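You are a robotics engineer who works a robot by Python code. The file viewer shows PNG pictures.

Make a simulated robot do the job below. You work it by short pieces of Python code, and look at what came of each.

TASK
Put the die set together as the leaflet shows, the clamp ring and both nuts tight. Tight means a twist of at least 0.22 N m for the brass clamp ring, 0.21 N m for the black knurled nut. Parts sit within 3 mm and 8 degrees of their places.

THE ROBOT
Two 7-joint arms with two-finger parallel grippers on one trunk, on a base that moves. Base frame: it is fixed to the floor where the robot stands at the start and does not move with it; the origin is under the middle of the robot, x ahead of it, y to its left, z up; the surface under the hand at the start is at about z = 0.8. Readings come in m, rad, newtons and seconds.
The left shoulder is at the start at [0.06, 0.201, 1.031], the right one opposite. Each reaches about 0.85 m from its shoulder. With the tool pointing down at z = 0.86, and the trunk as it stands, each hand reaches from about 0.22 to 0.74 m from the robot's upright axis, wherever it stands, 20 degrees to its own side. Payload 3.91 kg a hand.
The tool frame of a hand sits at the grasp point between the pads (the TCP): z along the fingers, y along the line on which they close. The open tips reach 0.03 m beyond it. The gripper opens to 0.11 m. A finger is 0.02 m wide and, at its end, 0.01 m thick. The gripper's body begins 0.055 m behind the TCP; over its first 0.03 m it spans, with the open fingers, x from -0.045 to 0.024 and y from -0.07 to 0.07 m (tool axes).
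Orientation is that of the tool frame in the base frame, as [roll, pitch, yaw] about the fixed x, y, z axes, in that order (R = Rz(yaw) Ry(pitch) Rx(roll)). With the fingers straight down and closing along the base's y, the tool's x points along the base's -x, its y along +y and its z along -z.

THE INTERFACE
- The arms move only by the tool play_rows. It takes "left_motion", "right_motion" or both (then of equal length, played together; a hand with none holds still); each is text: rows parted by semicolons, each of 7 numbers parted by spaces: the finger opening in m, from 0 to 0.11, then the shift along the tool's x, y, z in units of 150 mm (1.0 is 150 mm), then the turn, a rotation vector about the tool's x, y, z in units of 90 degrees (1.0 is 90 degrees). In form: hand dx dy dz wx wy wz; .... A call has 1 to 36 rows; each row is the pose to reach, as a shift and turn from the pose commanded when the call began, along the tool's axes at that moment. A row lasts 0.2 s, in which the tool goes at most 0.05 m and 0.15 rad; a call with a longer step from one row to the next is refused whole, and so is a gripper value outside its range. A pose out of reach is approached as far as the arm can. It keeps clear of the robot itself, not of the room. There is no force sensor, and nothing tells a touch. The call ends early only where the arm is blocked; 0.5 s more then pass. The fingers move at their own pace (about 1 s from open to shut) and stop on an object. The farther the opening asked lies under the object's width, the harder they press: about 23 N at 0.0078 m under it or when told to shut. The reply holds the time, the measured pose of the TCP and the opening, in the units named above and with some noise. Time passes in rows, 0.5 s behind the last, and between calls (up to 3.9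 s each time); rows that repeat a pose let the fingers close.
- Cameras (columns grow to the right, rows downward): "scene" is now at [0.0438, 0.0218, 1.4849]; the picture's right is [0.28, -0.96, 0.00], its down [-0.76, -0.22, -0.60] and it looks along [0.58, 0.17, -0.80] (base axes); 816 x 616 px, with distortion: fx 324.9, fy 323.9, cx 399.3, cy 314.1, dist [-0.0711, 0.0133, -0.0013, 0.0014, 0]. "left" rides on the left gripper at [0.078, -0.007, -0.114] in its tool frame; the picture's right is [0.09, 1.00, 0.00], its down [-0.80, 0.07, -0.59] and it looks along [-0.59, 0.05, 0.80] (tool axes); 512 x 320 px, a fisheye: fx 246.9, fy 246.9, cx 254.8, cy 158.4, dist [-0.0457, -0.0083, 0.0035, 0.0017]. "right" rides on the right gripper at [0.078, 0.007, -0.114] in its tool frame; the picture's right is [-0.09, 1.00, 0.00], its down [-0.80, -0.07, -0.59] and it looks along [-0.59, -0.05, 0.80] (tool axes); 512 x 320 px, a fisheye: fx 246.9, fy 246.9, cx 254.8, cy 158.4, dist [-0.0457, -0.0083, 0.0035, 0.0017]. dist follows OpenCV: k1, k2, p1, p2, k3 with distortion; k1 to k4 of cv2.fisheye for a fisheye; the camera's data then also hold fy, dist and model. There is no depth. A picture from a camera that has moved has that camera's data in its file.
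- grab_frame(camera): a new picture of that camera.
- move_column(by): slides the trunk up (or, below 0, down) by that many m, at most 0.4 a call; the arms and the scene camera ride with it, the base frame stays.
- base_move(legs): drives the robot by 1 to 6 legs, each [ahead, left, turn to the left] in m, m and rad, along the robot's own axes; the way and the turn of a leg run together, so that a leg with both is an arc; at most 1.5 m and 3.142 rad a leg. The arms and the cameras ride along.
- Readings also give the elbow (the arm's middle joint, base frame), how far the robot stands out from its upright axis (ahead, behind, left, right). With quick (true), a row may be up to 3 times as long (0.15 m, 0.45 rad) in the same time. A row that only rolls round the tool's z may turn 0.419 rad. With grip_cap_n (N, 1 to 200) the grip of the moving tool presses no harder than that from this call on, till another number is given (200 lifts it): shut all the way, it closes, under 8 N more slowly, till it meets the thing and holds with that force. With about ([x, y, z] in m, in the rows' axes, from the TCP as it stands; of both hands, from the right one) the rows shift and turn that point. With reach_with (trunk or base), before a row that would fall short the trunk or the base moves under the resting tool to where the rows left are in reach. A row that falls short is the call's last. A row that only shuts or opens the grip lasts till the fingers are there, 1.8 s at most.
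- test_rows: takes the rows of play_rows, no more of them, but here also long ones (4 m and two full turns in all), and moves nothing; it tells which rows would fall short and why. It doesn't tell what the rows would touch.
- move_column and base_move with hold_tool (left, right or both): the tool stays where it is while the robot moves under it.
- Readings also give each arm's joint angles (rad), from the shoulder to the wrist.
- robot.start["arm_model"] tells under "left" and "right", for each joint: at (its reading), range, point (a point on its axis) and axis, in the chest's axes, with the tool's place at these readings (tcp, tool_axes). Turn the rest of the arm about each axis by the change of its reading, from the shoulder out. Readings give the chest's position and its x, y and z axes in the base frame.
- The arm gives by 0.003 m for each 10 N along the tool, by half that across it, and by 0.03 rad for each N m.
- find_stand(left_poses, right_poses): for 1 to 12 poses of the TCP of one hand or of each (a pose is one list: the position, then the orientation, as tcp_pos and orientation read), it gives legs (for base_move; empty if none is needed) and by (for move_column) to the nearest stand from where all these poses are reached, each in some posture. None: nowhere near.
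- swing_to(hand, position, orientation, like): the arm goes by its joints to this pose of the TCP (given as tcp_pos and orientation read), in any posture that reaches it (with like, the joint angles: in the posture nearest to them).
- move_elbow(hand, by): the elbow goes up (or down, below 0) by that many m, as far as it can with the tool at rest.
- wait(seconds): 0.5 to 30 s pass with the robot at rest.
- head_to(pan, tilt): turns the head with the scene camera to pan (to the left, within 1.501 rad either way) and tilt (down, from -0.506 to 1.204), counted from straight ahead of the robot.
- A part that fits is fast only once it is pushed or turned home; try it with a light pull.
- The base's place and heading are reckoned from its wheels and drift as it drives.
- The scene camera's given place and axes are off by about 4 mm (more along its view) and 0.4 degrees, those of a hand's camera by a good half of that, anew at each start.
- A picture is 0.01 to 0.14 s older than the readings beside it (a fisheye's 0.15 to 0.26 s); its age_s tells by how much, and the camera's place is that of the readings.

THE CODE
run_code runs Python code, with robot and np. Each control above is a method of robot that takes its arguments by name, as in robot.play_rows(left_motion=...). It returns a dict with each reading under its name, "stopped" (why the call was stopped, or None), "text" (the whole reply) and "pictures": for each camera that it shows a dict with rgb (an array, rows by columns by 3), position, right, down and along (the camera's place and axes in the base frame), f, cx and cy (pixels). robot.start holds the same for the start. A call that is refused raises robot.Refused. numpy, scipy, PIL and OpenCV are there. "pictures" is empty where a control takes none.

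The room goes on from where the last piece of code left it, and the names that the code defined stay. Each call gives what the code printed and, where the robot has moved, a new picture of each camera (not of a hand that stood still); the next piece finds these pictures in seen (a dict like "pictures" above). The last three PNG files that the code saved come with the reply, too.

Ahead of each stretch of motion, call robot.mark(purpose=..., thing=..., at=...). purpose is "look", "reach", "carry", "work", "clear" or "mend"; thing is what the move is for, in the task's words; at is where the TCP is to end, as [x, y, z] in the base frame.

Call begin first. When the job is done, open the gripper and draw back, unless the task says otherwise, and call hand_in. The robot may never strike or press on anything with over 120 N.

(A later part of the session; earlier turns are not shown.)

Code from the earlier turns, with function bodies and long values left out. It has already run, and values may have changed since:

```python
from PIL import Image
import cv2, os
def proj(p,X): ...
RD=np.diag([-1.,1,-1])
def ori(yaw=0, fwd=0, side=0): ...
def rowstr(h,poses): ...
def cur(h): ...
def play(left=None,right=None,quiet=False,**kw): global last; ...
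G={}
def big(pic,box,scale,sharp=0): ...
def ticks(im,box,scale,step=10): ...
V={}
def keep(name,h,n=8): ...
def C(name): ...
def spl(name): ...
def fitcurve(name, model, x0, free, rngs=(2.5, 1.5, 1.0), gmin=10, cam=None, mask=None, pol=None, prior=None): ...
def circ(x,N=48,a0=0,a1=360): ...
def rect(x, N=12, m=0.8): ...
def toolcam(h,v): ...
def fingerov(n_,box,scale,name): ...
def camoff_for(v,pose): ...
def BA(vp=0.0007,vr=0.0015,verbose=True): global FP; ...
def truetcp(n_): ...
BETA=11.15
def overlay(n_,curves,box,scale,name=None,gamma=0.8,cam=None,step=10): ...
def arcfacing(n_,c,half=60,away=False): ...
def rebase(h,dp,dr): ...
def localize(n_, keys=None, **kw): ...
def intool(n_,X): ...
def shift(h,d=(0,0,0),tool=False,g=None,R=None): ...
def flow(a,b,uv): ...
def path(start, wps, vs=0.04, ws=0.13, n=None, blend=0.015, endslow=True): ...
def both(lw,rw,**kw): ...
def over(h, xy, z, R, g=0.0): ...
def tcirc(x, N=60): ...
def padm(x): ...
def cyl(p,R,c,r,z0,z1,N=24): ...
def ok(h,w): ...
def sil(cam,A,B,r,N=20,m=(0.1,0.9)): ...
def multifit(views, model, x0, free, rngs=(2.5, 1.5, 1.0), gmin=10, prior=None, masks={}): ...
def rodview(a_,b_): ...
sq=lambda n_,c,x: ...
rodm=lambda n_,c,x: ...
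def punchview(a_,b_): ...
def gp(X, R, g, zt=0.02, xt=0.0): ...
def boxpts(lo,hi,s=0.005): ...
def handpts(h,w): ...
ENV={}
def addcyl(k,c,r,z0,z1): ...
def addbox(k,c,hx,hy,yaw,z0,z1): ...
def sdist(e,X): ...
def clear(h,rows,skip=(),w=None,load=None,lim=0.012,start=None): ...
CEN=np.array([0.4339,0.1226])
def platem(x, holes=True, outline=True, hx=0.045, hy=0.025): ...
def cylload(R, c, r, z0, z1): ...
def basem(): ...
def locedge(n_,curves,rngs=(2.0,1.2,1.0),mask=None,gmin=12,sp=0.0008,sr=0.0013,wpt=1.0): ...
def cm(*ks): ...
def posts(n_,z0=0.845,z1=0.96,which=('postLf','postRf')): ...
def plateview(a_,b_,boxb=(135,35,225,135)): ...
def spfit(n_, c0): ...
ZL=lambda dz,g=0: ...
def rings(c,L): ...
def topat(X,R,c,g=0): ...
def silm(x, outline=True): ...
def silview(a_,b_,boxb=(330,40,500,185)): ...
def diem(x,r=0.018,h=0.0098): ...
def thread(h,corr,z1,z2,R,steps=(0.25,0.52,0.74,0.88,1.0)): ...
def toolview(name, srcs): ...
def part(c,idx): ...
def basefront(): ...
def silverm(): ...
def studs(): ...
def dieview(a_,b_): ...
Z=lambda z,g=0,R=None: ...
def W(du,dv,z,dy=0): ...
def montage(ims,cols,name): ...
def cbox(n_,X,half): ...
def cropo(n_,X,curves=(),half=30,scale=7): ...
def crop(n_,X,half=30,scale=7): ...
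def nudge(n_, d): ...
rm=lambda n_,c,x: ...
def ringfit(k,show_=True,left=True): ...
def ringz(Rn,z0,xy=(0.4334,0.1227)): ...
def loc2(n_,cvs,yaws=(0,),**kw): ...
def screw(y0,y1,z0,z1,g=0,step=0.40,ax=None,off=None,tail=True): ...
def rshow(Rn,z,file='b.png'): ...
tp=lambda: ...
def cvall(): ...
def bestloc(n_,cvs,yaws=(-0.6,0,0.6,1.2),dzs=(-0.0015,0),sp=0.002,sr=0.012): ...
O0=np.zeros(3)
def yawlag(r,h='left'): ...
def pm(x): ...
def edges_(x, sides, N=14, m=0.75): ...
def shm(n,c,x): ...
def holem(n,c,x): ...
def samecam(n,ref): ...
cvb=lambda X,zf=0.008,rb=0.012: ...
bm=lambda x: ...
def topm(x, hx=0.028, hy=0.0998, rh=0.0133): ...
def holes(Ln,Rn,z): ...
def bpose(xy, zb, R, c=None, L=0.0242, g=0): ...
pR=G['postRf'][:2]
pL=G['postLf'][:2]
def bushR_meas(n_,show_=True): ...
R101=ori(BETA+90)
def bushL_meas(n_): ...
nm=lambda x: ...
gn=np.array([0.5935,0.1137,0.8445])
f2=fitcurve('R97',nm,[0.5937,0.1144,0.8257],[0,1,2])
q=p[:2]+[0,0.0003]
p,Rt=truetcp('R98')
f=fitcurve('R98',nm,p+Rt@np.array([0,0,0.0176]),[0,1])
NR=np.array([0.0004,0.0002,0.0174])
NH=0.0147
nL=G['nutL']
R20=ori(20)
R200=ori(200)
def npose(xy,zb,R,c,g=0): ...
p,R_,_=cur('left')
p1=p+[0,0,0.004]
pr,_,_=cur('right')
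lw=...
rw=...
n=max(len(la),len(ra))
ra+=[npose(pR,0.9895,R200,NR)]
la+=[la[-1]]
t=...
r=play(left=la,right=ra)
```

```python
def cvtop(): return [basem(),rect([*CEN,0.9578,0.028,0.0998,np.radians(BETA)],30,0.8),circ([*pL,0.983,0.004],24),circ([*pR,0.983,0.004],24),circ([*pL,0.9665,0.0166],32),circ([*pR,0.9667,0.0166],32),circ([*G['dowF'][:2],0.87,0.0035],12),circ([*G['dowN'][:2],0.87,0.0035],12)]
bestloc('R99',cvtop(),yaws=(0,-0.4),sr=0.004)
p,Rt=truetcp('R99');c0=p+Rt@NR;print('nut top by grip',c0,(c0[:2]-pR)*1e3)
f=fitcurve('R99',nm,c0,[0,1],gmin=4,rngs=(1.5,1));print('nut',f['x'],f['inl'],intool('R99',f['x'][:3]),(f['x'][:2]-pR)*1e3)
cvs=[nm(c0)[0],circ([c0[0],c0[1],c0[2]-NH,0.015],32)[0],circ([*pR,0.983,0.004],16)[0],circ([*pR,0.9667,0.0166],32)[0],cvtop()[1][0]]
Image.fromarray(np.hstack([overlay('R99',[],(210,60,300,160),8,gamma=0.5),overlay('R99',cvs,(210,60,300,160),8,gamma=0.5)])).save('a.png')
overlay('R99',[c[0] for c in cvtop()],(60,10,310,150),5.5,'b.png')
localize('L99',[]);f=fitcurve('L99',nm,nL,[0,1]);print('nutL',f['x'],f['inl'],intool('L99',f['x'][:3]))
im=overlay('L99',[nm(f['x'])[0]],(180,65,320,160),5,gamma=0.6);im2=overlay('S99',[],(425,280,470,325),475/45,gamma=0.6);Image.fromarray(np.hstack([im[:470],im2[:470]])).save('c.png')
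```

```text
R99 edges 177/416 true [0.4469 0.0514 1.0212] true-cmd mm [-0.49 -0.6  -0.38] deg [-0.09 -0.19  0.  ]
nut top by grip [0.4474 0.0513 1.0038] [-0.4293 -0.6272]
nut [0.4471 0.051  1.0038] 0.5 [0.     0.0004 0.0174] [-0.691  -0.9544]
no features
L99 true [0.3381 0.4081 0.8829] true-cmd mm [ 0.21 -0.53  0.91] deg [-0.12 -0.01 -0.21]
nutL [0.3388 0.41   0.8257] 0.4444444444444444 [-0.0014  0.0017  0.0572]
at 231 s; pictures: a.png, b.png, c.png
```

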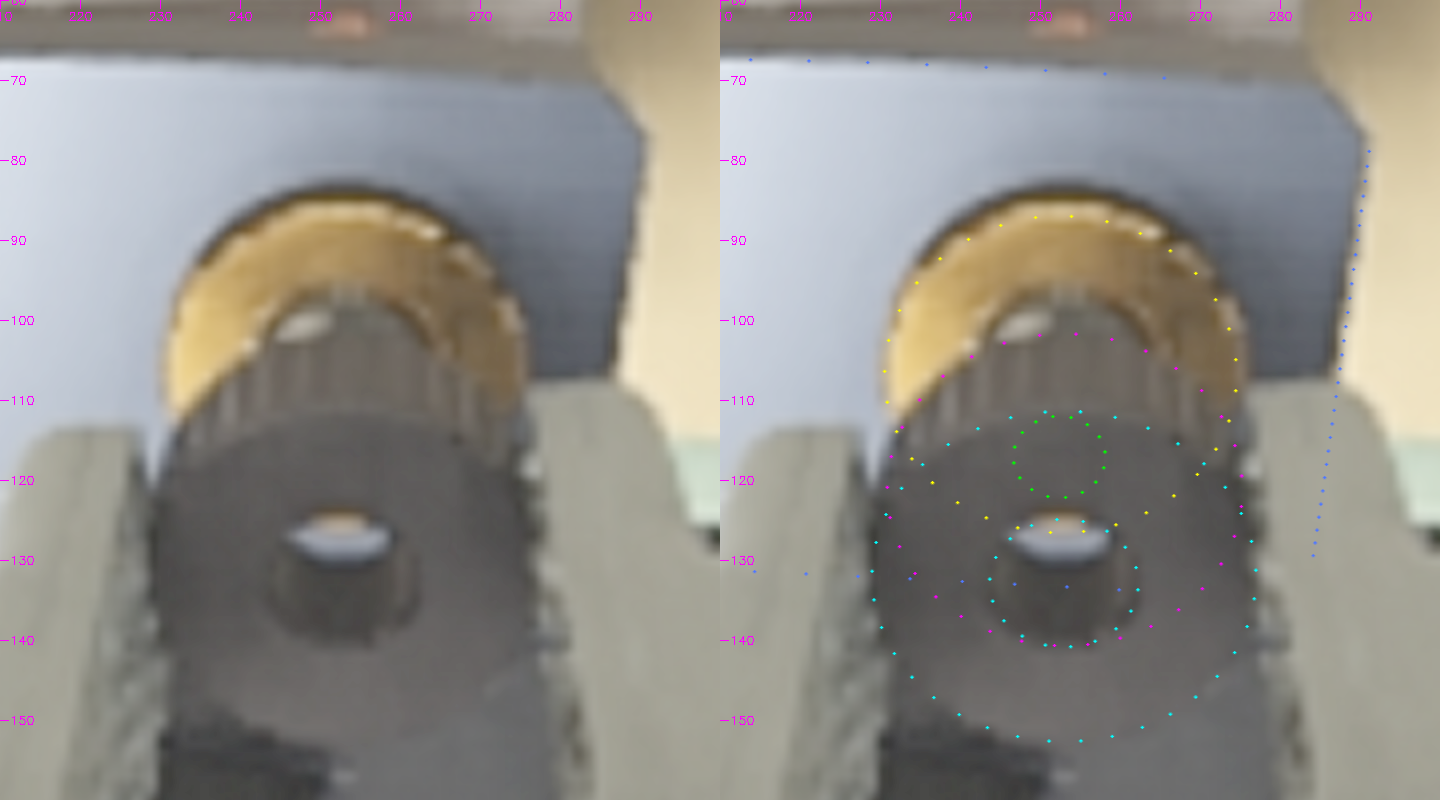

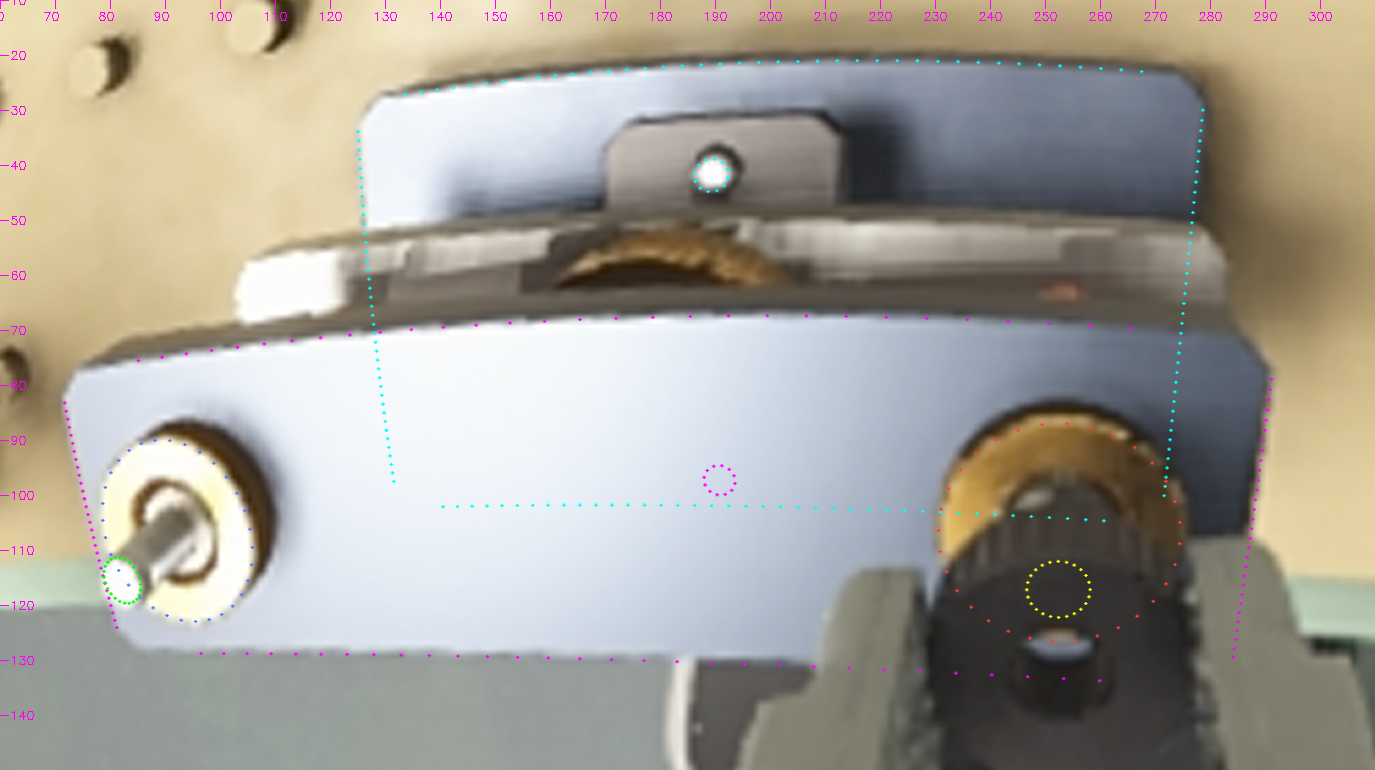

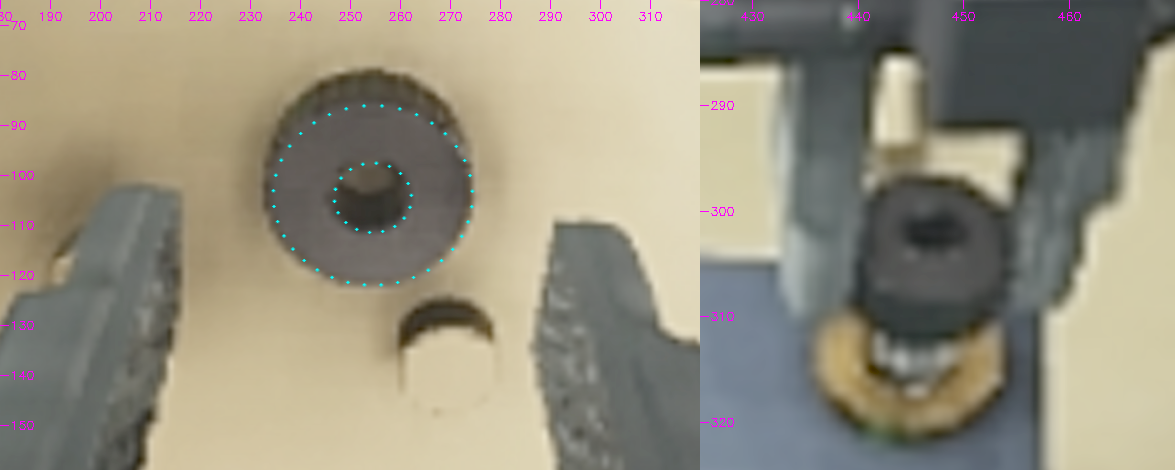

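```python
p,R_,_=cur('right');q=p[:2]+[0.0004,0.0006]
ra=[(np.r_[q,p[2]-d],R_,0) for d in (0.001,0.0035,0.006,0.008,0.0095,0.010)]
gn=np.array([0.3385,0.4095,0.844])
la=[(gn+[0,0,d],R20,g) for d,g in ((0.032,0.045),(0.021,0.044),(0.011,0.042),(0.004,0.041),(0.001,0.04),(0,0.04))]
r=play(left=la,right=ra);keep('L100','left');keep('R100','right')
def nut_meas(n_,pp,NN,yaws=(0,),file='a.png'):
    bestloc(n_,cvtop(),yaws=yaws,sr=0.006)
    p,Rt=truetcp(n_);c0=p+Rt@NN
    f=fitcurve(n_,nm,c0,[0,1],gmin=4,rngs=(1.5,1));print('nut',f['x'],round(f['inl'],2),intool(n_,f['x'][:3]),(f['x'][:2]-pp)*1e3)
    cvs=[nm(f['x'])[0],circ([c0[0],c0[1],c0[2]-NH,0.015],32)[0],circ([*pp,0.983,0.004],16)[0],circ([*pp,0.9667,0.0166],32)[0],cvtop()[1][0]]
    Image.fromarray(np.hstack([overlay(n_,[],(210,70,300,165),7,gamma=0.5),overlay(n_,cvs,(210,70,300,165),7,gamma=0.5)])).save(file);return f['x']
nut_meas('R100',pR,NR)
localize('L100',[]);f=fitcurve('L100',nm,[0.3386,0.4093,0.8257],[0,1],gmin=5);print('nutL',f['x'],f['inl'],intool('L100',f['x'][:3]))
overlay('L100',[nm(f['x'])[0]],(200,85,310,175),6,'b.png',gamma=0.6);
```

```text
left t=233.4 pos [0.3394 0.4103 0.8456] err mm [0.9 0.8 1.6] rot err deg [ 0.03  0.19 -0.31] w 0.0399 q [ 0.88  0.38  0.34  2.02 -0.7   0.69  0.3 ]
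right t=233.4 pos [0.4481 0.0526 1.0115] err mm [ 0.3 -0.  -0.1] rot err deg [-0.33  0.13  0.05] w 0.0303 q [-0.4   0.77  0.43  1.4  -0.57  1.34 -2.51]
R100 edges 169/416 true [0.4474 0.0521 1.0111] true-cmd mm [-0.38 -0.56 -0.52] deg [-0.11 -0.21 -0.  ]
nut [0.4477 0.0516 0.9937] 0.57 [0.0001 0.0004 0.0174] [-0.0779 -0.3102]
no features
L100 true [0.3394 0.4091 0.8455] true-cmd mm [ 0.88 -0.44  1.47] deg [-0.01  0.15 -0.21]
nutL [0.339  0.41   0.8257] 0.3148148148148148 [-0.      0.0011  0.0198]
at 233 s; pictures: scene, right, left, a.png, b.png
```

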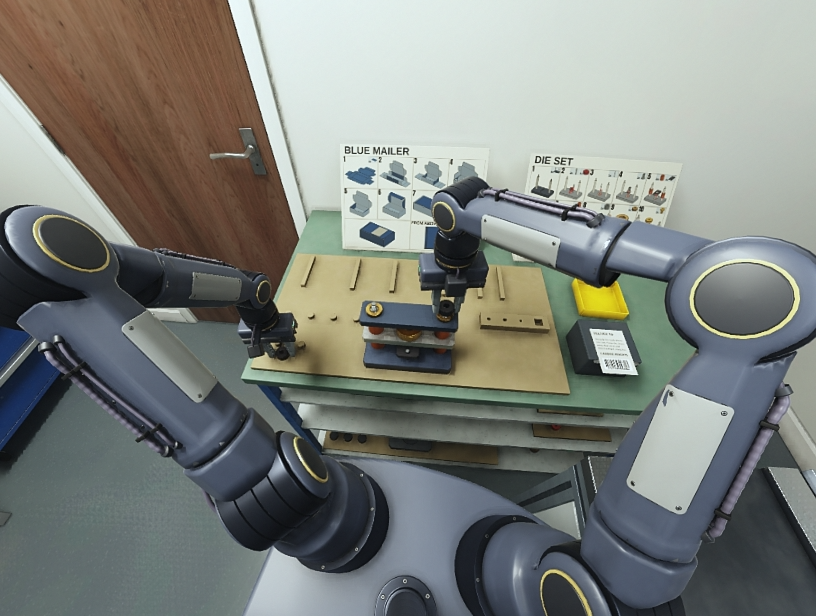

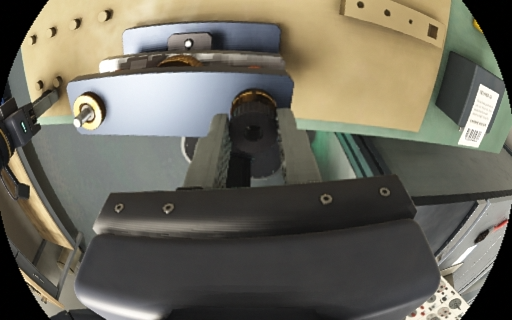

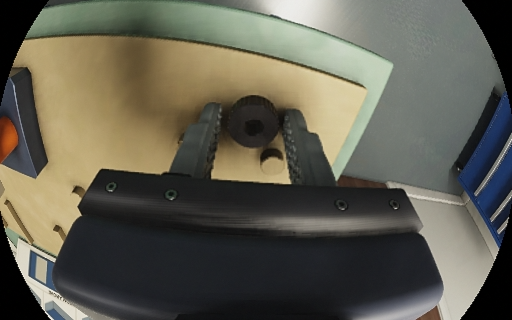

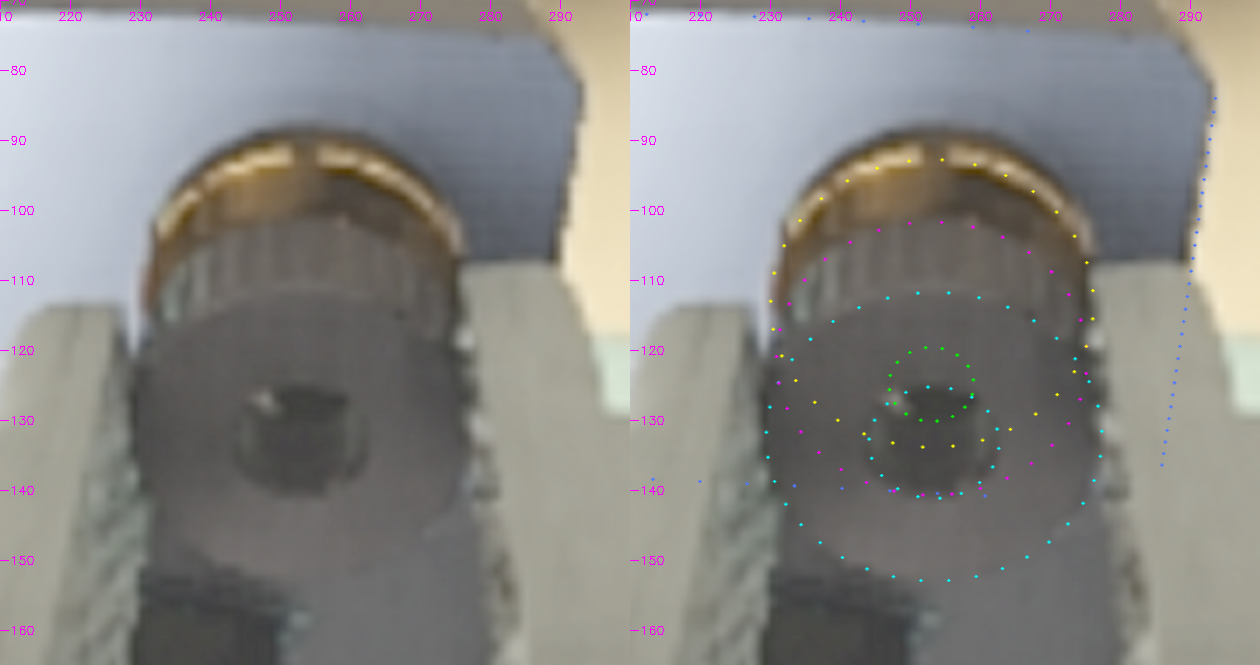

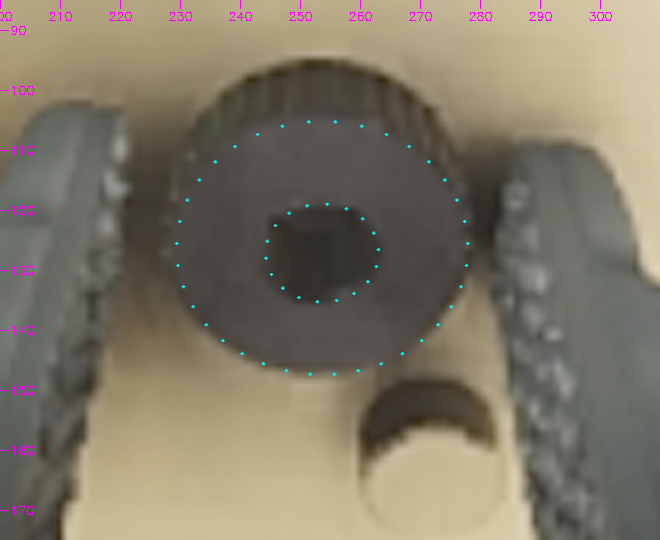

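```python
p,R_,_=cur('right');pl,_,_=cur('left');pl2=pl+R20@np.array([0,0.0006,0.001])
ra=[(p-[0,0,d],R_,0) for d in (0.0015,0.0035,0.0055,0.007,0.008,0.0083)]
r=play(left=[(pl2,R20,0.037)]+[(pl2,R20,0)]*5,right=ra);keep('L101','left');keep('R101','right')
nut_meas('R101',pR,NR)
localize('L101',[]);p,Rt=truetcp('L101');f=fitcurve('L101',nm,p+Rt@np.array([0,0,0.0183]),[0,1],gmin=5);print('nutL',f['x'],f['inl'],intool('L101',f['x'][:3]))
```

```text
left t=234.6 pos [0.3401 0.4094 0.8453] err mm [ 1.8 -0.7  2.3] rot err deg [ 0.03  0.19 -0.31] w 0.0303 q [ 0.88  0.38  0.34  2.02 -0.7   0.69  0.3 ]
right t=234.6 pos [0.4483 0.0521 1.0054] err mm [ 0.5 -0.5  2.1] rot err deg [-0.13 -0.23 -0.  ] w 0.0303 q [-0.4   0.77  0.43  1.41 -0.57  1.32 -2.51]
R101 edges 181/416 true [0.4474 0.0514 1.0053] true-cmd mm [-0.33 -1.26  2.  ] deg [ 0.02 -0.44 -0.07]
nut [0.448  0.051  0.9879] 0.56 [0.0003 0.0005 0.0174] [ 0.1921 -0.9426]
no features
L101 true [0.3402 0.4097 0.8449] true-cmd mm [ 1.9  -0.36  1.88] deg [-0.04  0.21 -0.21]
nutL [0.3397 0.4096 0.8266] 0.37037037037037035 [0.0004 0.0001 0.0183]
at 235 s; pictures: scene, right, left, a.png
```

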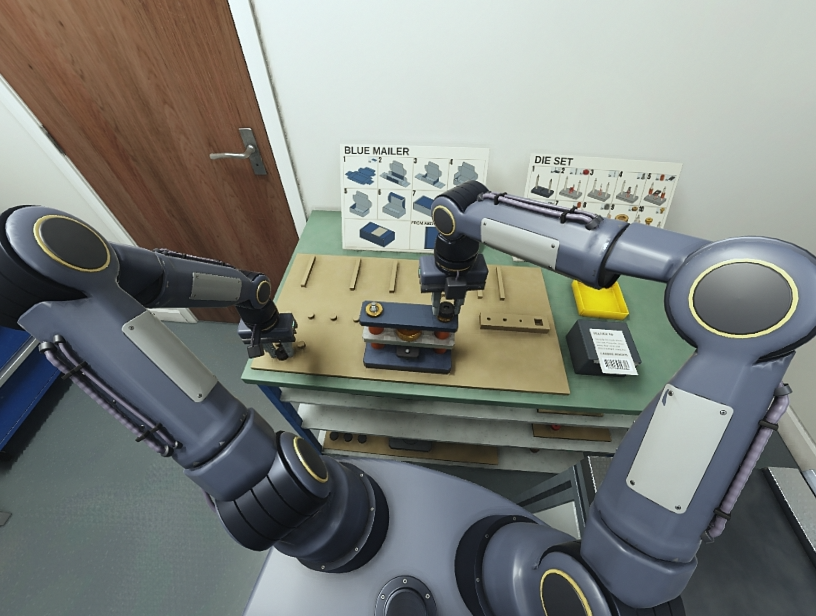

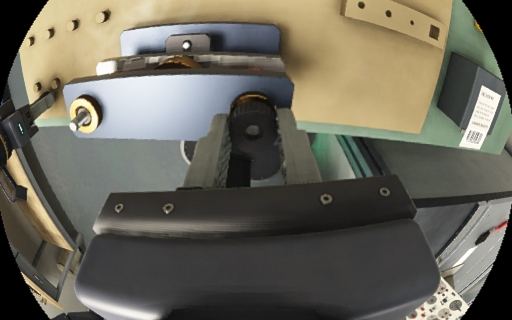

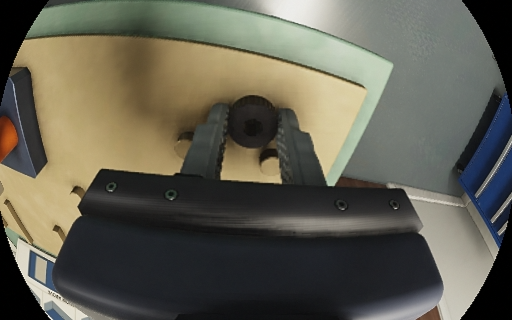

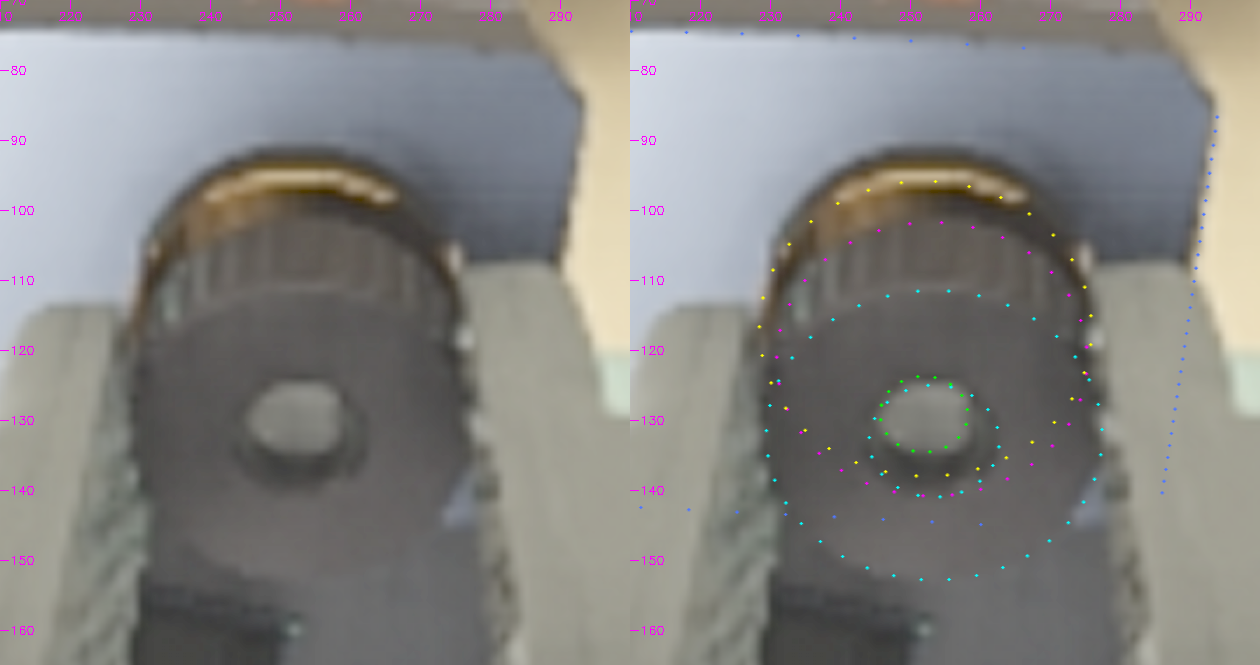

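```python
ENV.pop('nutL');AXR=pR+[0.0002,0.0005];OR=np.array([0.0003,0.0003,0])
p,R_,_=cur('right');pl,_,_=cur('left')
ra=screw(200,-128,p[2]-0.0002,p[2]-0.0022,ax=AXR,off=OR)
lw=[(pl+[0,0,0.04],ori(22),0),(np.array([0.375,0.375,0.99]),ori(85),0),(np.array([0.39,0.35,1.03]),ori(112),0)]
la=path(cur('left'),lw,n=len(ra),ws=0.135)
clear('right',ra,w=0.03,lim=0.02);clear('left',la,w=0.03,load=cylload(RD,NR,0.015,-NH,0),skip=('board',))
t=robot.test_rows(left_motion=rowstr('left',la),right_motion=rowstr('right',ra))['text'];print(t);assert 'every row' in t
robot.mark(purpose='work',thing='black knurled nut on the right post',at=[float(pR[0]),float(pR[1]),0.999])
r=play(left=la,right=ra);keep('L102','left');keep('R102','right');print('lag',yawlag(r,'right'),{k:v for k,v in r.items() if 'allow' in k})
nut_meas('R102',pR,NR,yaws=(0,0.7,1.4))
```

```text
right clearances: {('postR', 'finger'): (np.float64(8.4), [0.448, 0.052, 1.001]), ('postRs', 'finger'): (np.float64(10.1), [0.448, 0.053, 1.003]), ('topP', 'finger'): (np.float64(13.6), [0.448, 0.052, 1.001]), ('bR', 'finger'): (np.float64(3.7), [0.448, 0.052, 1.001])}
left clearances: {}
right hand would fall short: row 9, 10, 11, 12, 13, 14, 15 (row 9: joint 6, 7 at its end (1 is at the shoulder); short by 0.0 m and 2.147 rad; another posture of the arm reaches the last pose; with reach_with the robot looks for a place from which the rows are in reach)
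Traceback (most recent call last):
  File "code162", line 7, in <module>
    t=robot.test_rows(left_motion=rowstr('left',la),right_motion=rowstr('right',ra))['text'];print(t);assert 'every row' in t
                                                                                                             ^^^^^^^^^^^^^^^^
AssertionError
at 235 s; pictures: scene
```

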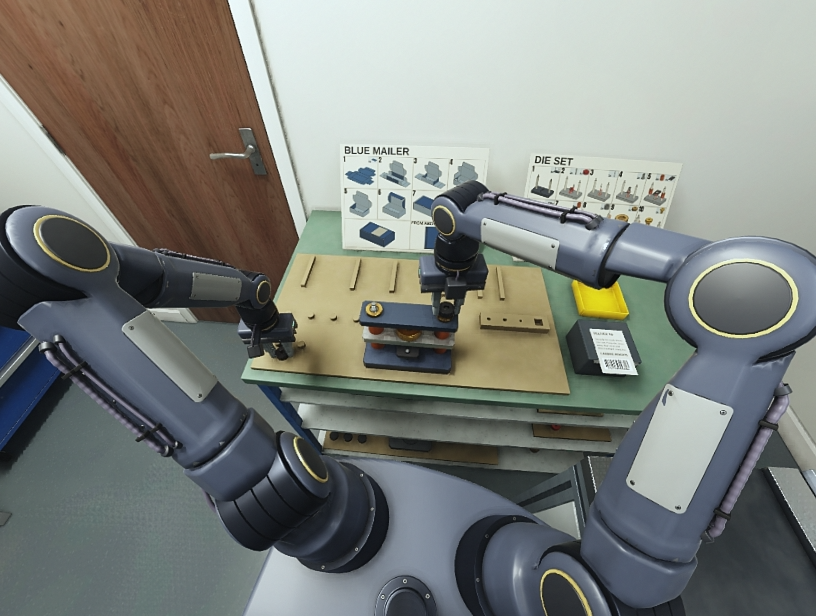

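```python
def unwrapstr(s):
    A=np.array([[float(v) for v in r_.split()] for r_ in s.split(';') if r_.strip()]);prev=np.zeros(3)
    for a in A:
        w=a[4:];n=np.linalg.norm(w)
        if n>1e-6:
            c=[w/n*(n+4*k) for k in (-2,-1,0,1,2)];w=min(c,key=lambda v:np.linalg.norm(v-prev))
        a[4:]=w;prev=w.copy()
    return '; '.join(' '.join('%.5f'%v for v in a) for a in A)
def test2(**m):
    t=robot.test_rows(**{h+'_motion':unwrapstr(rowstr(h,v)) for h,v in m.items()})['text'];print(t);assert 'every row' in t
test2(left=la,right=ra)
robot.mark(purpose='work',thing='black knurled nut on the right post',at=[float(pR[0]),float(pR[1]),0.999])
r=play(left=la,right=ra);keep('L102','left');keep('R102','right');print('lag',yawlag(r,'right'),{k:v for k,v in r.items() if 'allow' in k})
nut_meas('R102',pR,NR,yaws=(0,0.7,1.4))
```

```text
every row is in reach
left t=238.4 pos [0.3905 0.3498 1.0314] err mm [ 0.5 -0.2  1.4] rot err deg [0.07 0.13 0.1 ] w 0.0303 q [ 0.51  0.12  0.34  1.76 -0.41  1.24  1.91]
right t=238.4 pos [0.4476 0.0524 1.0046] err mm [-0.  -0.   3.5] rot err deg [ 0.09 -0.26  0.37] w 0.0303 q [-1.17  0.92 -0.89  1.41  0.37  1.24  2.54]
lag 0.3680446812883004 {"left joints allow a turn about the tool's z of": [5.585, -1.047], "right joints allow a turn about the tool's z of": [0.873, -6.283]}
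R102 edges 153/416 true [0.4472 0.0516 1.003 ] true-cmd mm [-0.39 -0.83  1.87] deg [ 0.32 -0.08  1.12]
nut [0.4477 0.0518 0.9856] 0.46 [0.0003 0.0003 0.0174] [-0.1488 -0.1915]
at 238 s; pictures: scene, right, left, a.png
```

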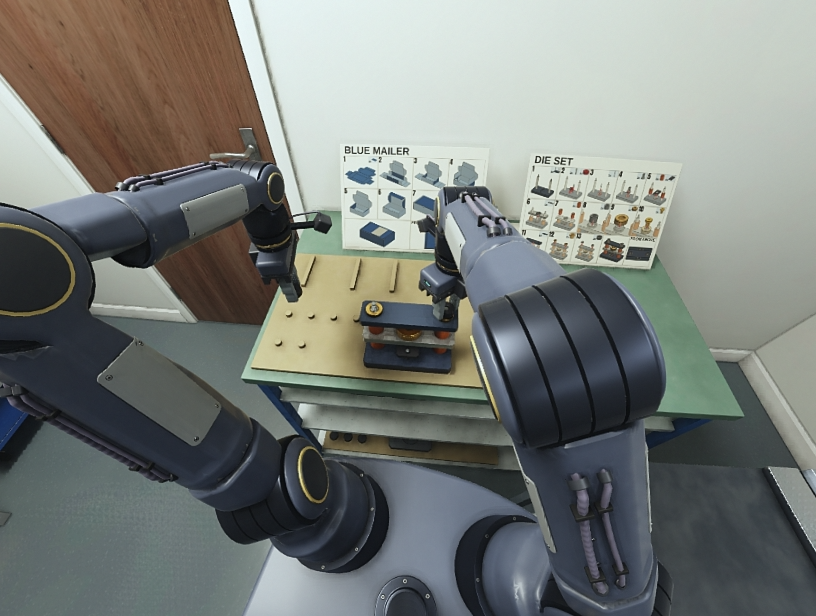

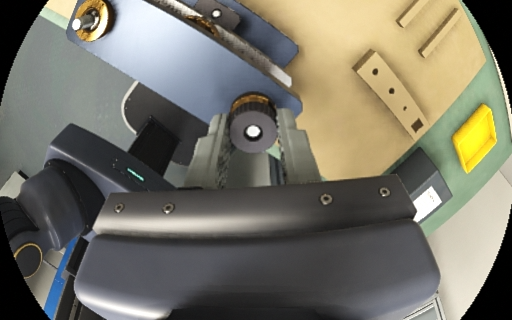

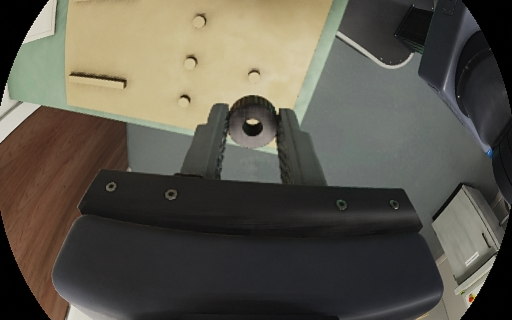

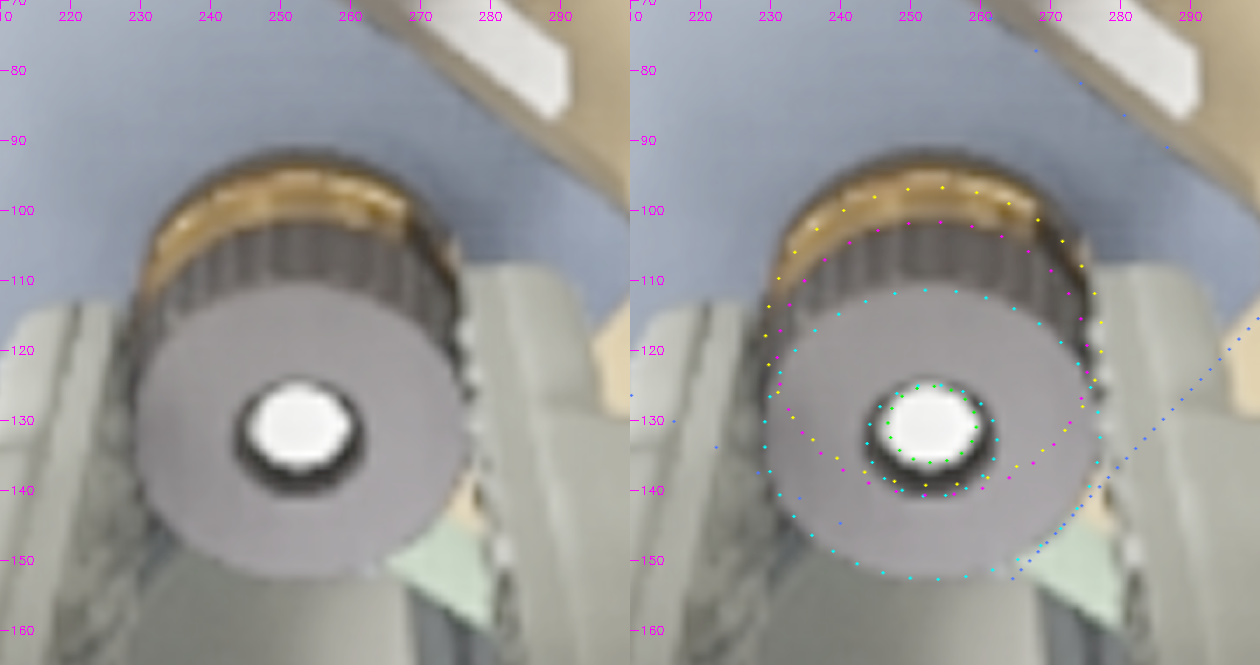

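```python
def stroke(h,yfrom,y0,y1,zt,ax,adv,gopen=0.04,press=0.001,step=0.40):
    # open, wind back to y0, shut, turn to y1; zt = TCP height for the new grip
    p,R_,_=cur(h)
    back=screw(yfrom,y0,p[2],zt,g=gopen,ax=ax,off=O0)
    rows=[(p,R_,gopen)]+back+[(back[-1][0],back[-1][1],0)]
    fw=screw(y0,y1,zt-0.0003,zt-adv-press,ax=ax,off=O0,step=step)
    clear(h,back,start=(p,R_,gopen),skip=('postRs','postLs'),lim=0.004);test2(**{h:back})
    play(quiet=True,**{h:rows});return play(**{h:fw})
r=stroke('right',-128,212,-148,1.0035,pR+[0.0002,0.0004],0.0015)
keep('R103','right');print('lag',yawlag(r,'right'),{k:v for k,v in r.items() if 'allow' in k})
nut_meas('R103',pR,NR,yaws=(0,0.7,1.4))
def studrel(n_):
    toolview('T',[n_]);f=fitcurve('T',nm,[0,0,-0.018],[0,1],gmin=4,rngs=(2.5,1.5,1));x=f['x']
    best=None
    for dz in np.arange(-0.004,0.005,0.001):
        s=fitcurve('T',circ,[x[0],x[1],x[2]+dz,0.004],[2],gmin=5,rngs=(1.2,1))
        if s and (best is None or s['inl']>best['inl']): best=s
    print(n_,'nut in tool',np.round(x*[-1e3,1e3,-1e3],2),round(f['inl'],2),'stud above nut top mm',round((best['x'][2]-x[2])*1e3,2),round(best['inl'],2))
for k in ('R101','R102','R103'): studrel(k)
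```

```text
right clearances: {}
every row is in reach
right t=247.4 pos [0.4478 0.0526 1.0016] err mm [-0.2  0.2  0.6] rot err deg [-0.22 -0.14 -0.09] w 0.0303 q [-1.2   0.95 -0.96  1.42  0.44  1.26  2.86]
lag -0.08625065960954321 {"right joints allow a turn about the tool's z of": [0.524, -6.283]}
R103 edges 116/416 true [0.4479 0.0522 1.0009] true-cmd mm [-0.15 -0.19 -0.08] deg [-0.13  0.24  0.4 ]
nut [0.4477 0.0518 0.9835] 0.39 [-0.0003  0.0002  0.0174] [-0.1448 -0.2011]
R101 nut in tool [-0.04  0.51 18.  ] 0.54 stud above nut top mm 1.74 0.4
R102 nut in tool [ 0.01  0.38 18.  ] 0.5 stud above nut top mm -2.92 0.69
R103 nut in tool [-0.61  0.22 18.  ] 0.41 stud above nut top mm -0.62 0.9
at 247 s; pictures: scene, right, a.png
```

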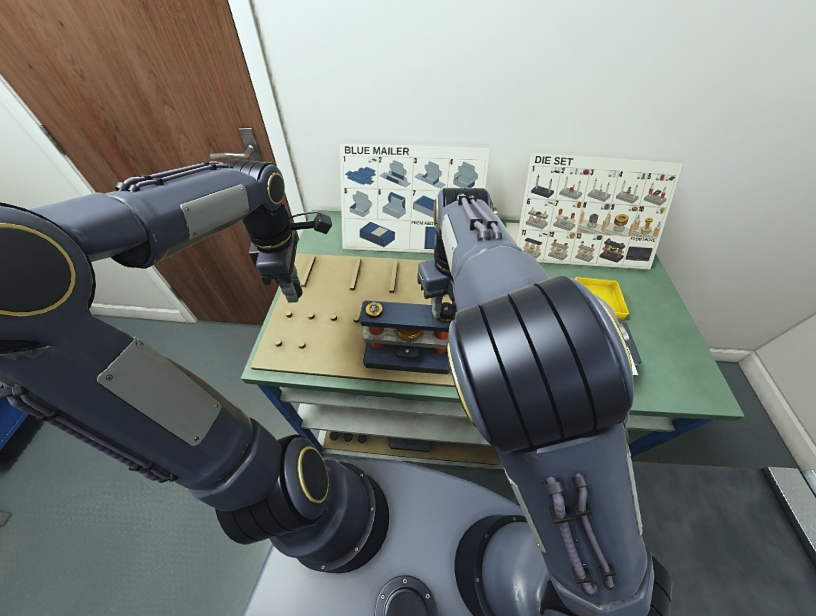

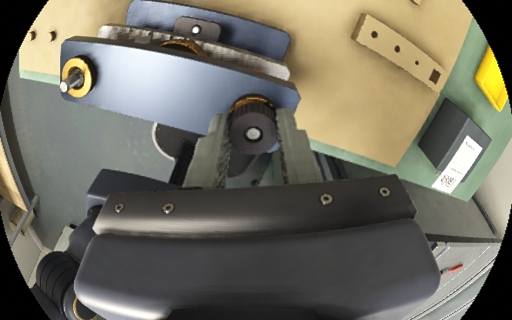

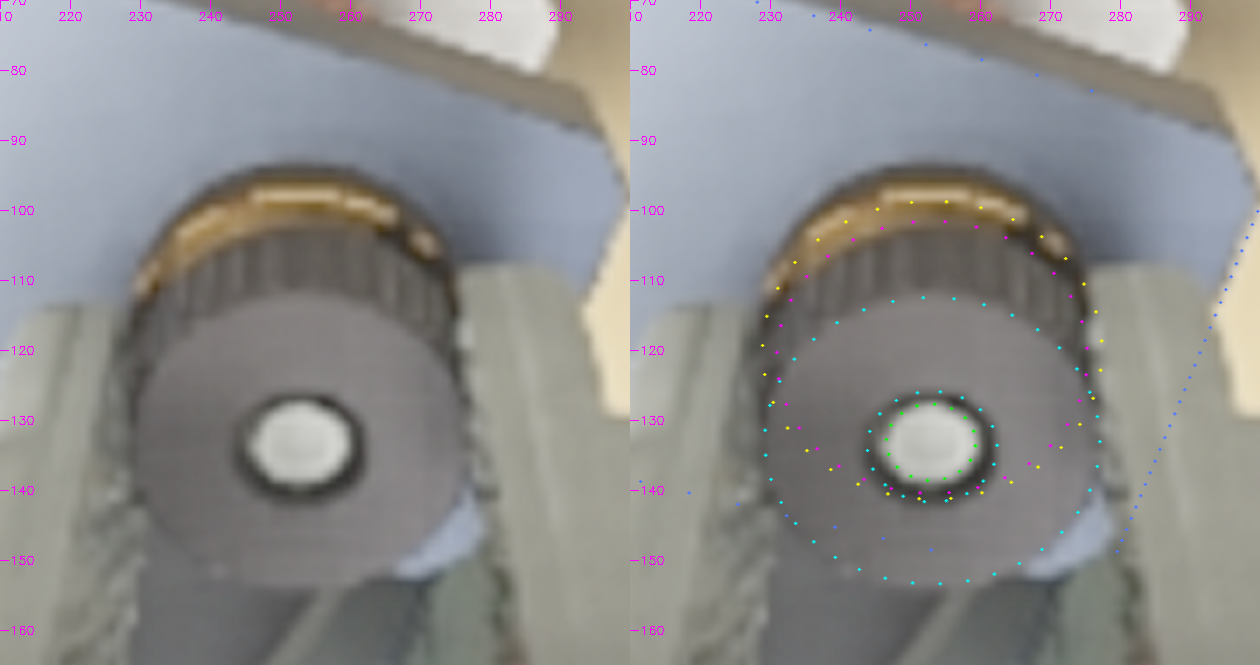

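```python
r=stroke('right',-148,212,-79,1.0016,pR+[0.0002,0.0004],0.0016,press=0.0003)
keep('R104','right');print('lag',yawlag(r,'right'))
nut_meas('R104',pR,NR,yaws=(0,0.7,1.4));studrel('R104')
```

```text
right clearances: {}
every row is in reach
right t=256.0 pos [0.4489 0.052  1.0009] err mm [ 0.9 -0.4  1.2] rot err deg [-0.05 -0.03 -0.04] w 0.0303 q [-1.06  0.84 -0.67  1.42  0.19  1.2   1.82]
lag -0.04482482397755068
R104 edges 69/416 true [0.4477 0.0519 1.0007] true-cmd mm [-0.32 -0.42  1.04] deg [-0.03  0.05  0.73]
nut [0.448  0.0518 0.9833] 0.37 [-0.0001  0.0003  0.0174] [ 0.1494 -0.1137]
R104 nut in tool [-0.3  0.5 18. ] 0.41 stud above nut top mm -0.29 0.52
at 256 s; pictures: scene, right, a.png
```

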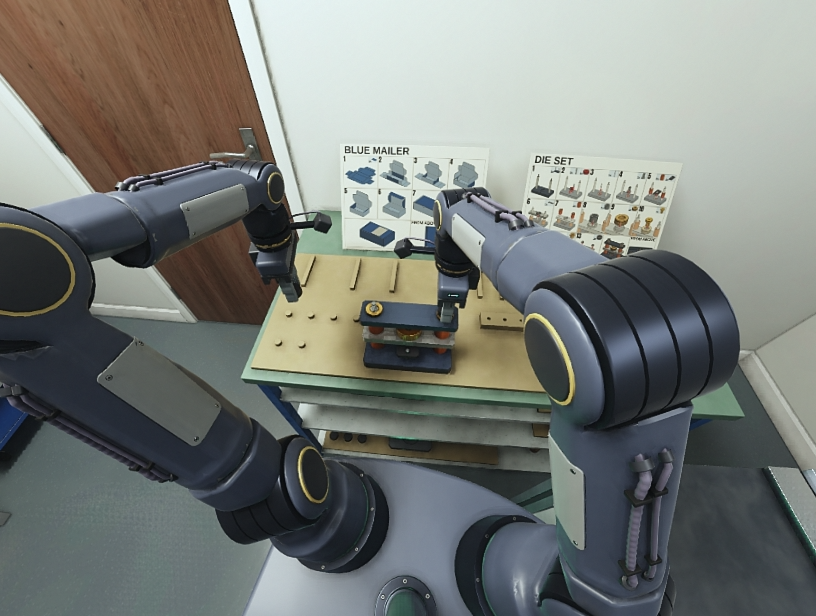

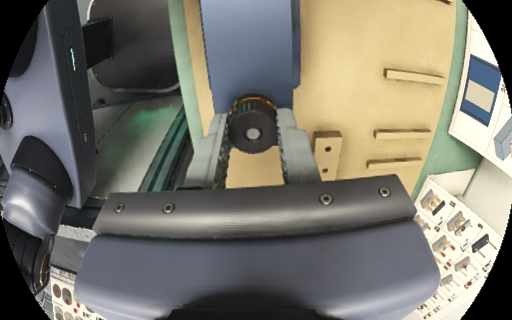

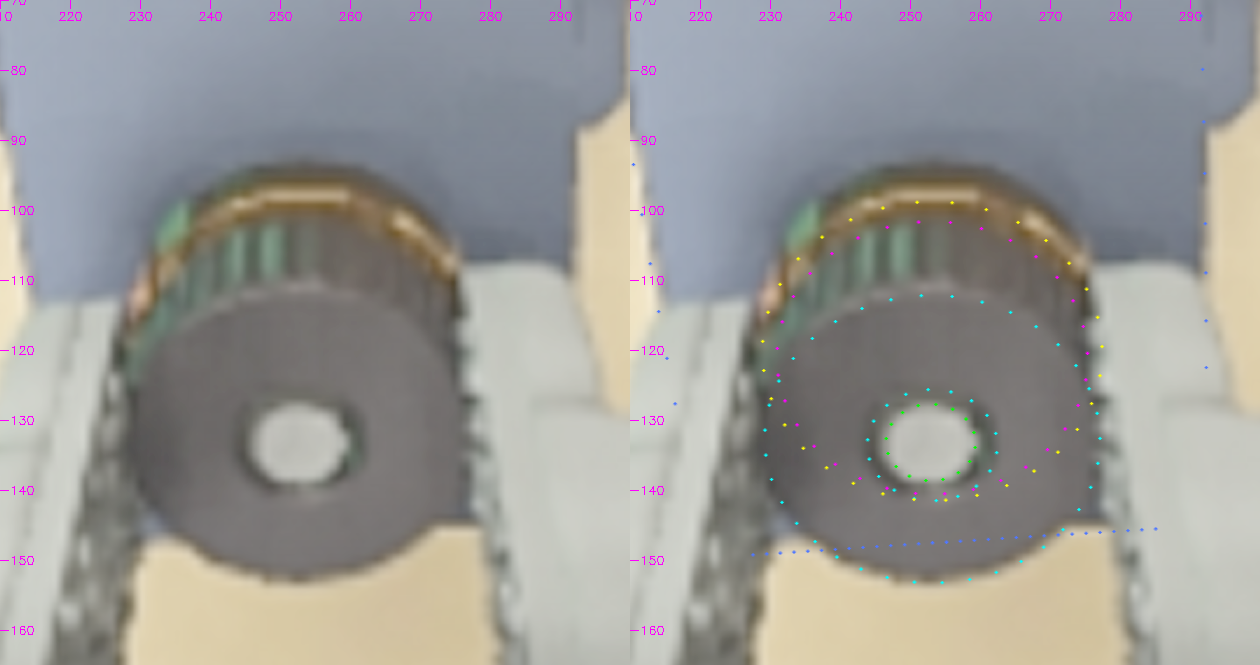

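```python
p,R_,_=cur('right')
r=play(right=[(np.r_[p[:2],1.0003],ori(y),0) for y in (-84,-90,-95,-96.4,-96.5)]);keep('R105','right');print('lag',yawlag(r,'right'))
studrel('R105')
def knurl(n_,c=None):
    # brightness round the nut's side, against the angle in the tool frame
    toolview('T',[n_]);f=fitcurve('T',nm,[0,0,-0.018],[0,1],gmin=4,rngs=(2.5,1.5,1));x=f['x']
    a=np.radians(np.arange(120,240,0.5));zs=np.linspace(0.0,0.016,40);out=[]
    for z in zs:
        X=np.c_[x[0]+0.0152*np.cos(a),x[1]+0.0152*np.sin(a),np.full(len(a),x[2]-z)];uv=proj(C('T'),X).astype(np.float32)
        out.append(cv2.remap(V[n_]['rgb'].astype(np.float32),uv[None,:,0].copy(),uv[None,:,1].copy(),cv2.INTER_CUBIC)[0])
    im=np.array(out);g=im[8:28].mean((0,2));g=g-cv2.GaussianBlur(g[None],(0,0),14)[0]
    best=max(((abs(np.sum(g*np.hanning(len(g))*np.exp(-1j*N*a))),N) for N in range(20,50)))
    ph={N:round(float(np.degrees(-np.angle(np.sum(g*np.hanning(len(g))*np.exp(-1j*N*a)))/N)),2) for N in (best[1],)}
    print(n_,'flutes',best[1],'amp',round(best[0]),'phase deg',ph)
    return cv2.resize((255*(im.clip(0,255)/255)**0.6).astype(np.uint8),None,fx=5,fy=4,interpolation=cv2.INTER_CUBIC)
Image.fromarray(np.vstack([knurl(k) for k in ('R98','R101','R102','R103','R104','R105')])).save('a.png')
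```

```text
right t=257.2 pos [0.4488 0.0521 1.0008] err mm [ 0.8 -0.3  0.5] rot err deg [-0.02 -0.2  -0.02] w 0.0303 q [-1.1   0.86 -0.74  1.42  0.25  1.21  2.08]
lag -0.020049227874147313
R105 nut in tool [ 0.5  -0.01 18.  ] 0.43 stud above nut top mm 1.43 0.73
R98 flutes 27 amp 170 phase deg {27: -0.64}
R101 flutes 28 amp 174 phase deg {28: -4.78}
R102 flutes 28 amp 252 phase deg {28: -4.71}
R103 flutes 27 amp 222 phase deg {27: -2.24}
R104 flutes 27 amp 491 phase deg {27: -0.51}
R105 flutes 29 amp 168 phase deg {29: -2.69}
at 257 s; pictures: scene, right, a.png
```

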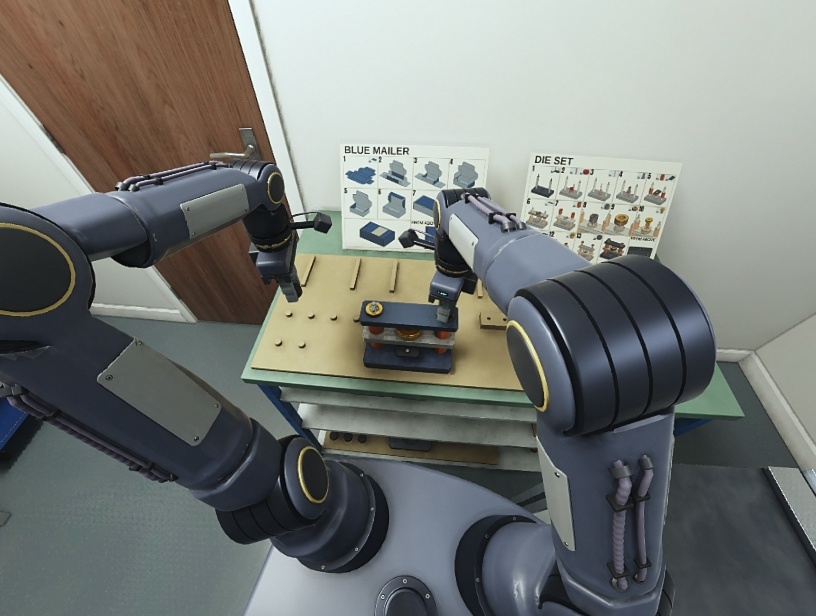

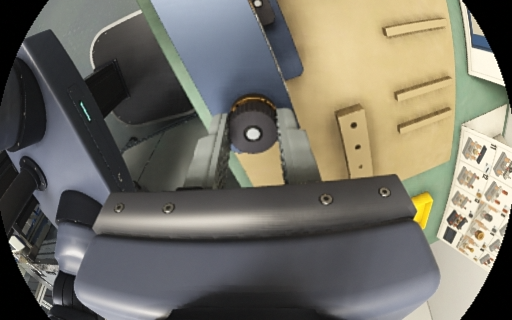

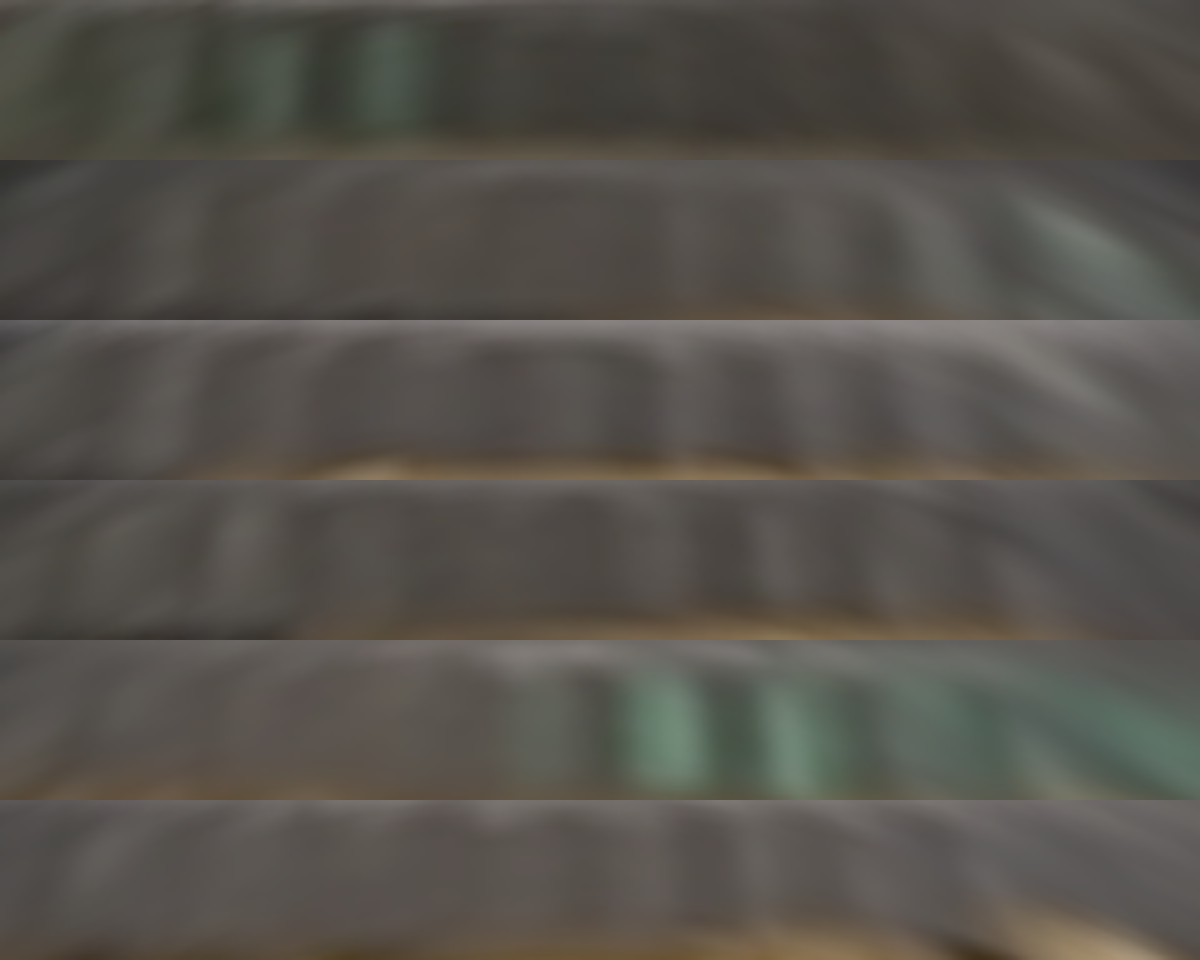

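```python
def enh(n_,box,scale,lo=None,hi=None):
    im=big(V[n_],box,scale,0.6).astype(float);lo=np.percentile(im,2) if lo is None else lo;hi=np.percentile(im,85) if hi is None else hi
    im=np.ascontiguousarray((255*((im-lo)/(hi-lo)).clip(0,1)**0.8).astype(np.uint8));ticks(im,box,scale,5);return im
Image.fromarray(np.vstack([np.hstack([enh(k,(222,88,284,158),10) for k in ks]) for ks in (('R102','R103'),('R104','R105'))])).save('a.png')
```

```text
at 257 s; pictures: a.png
```

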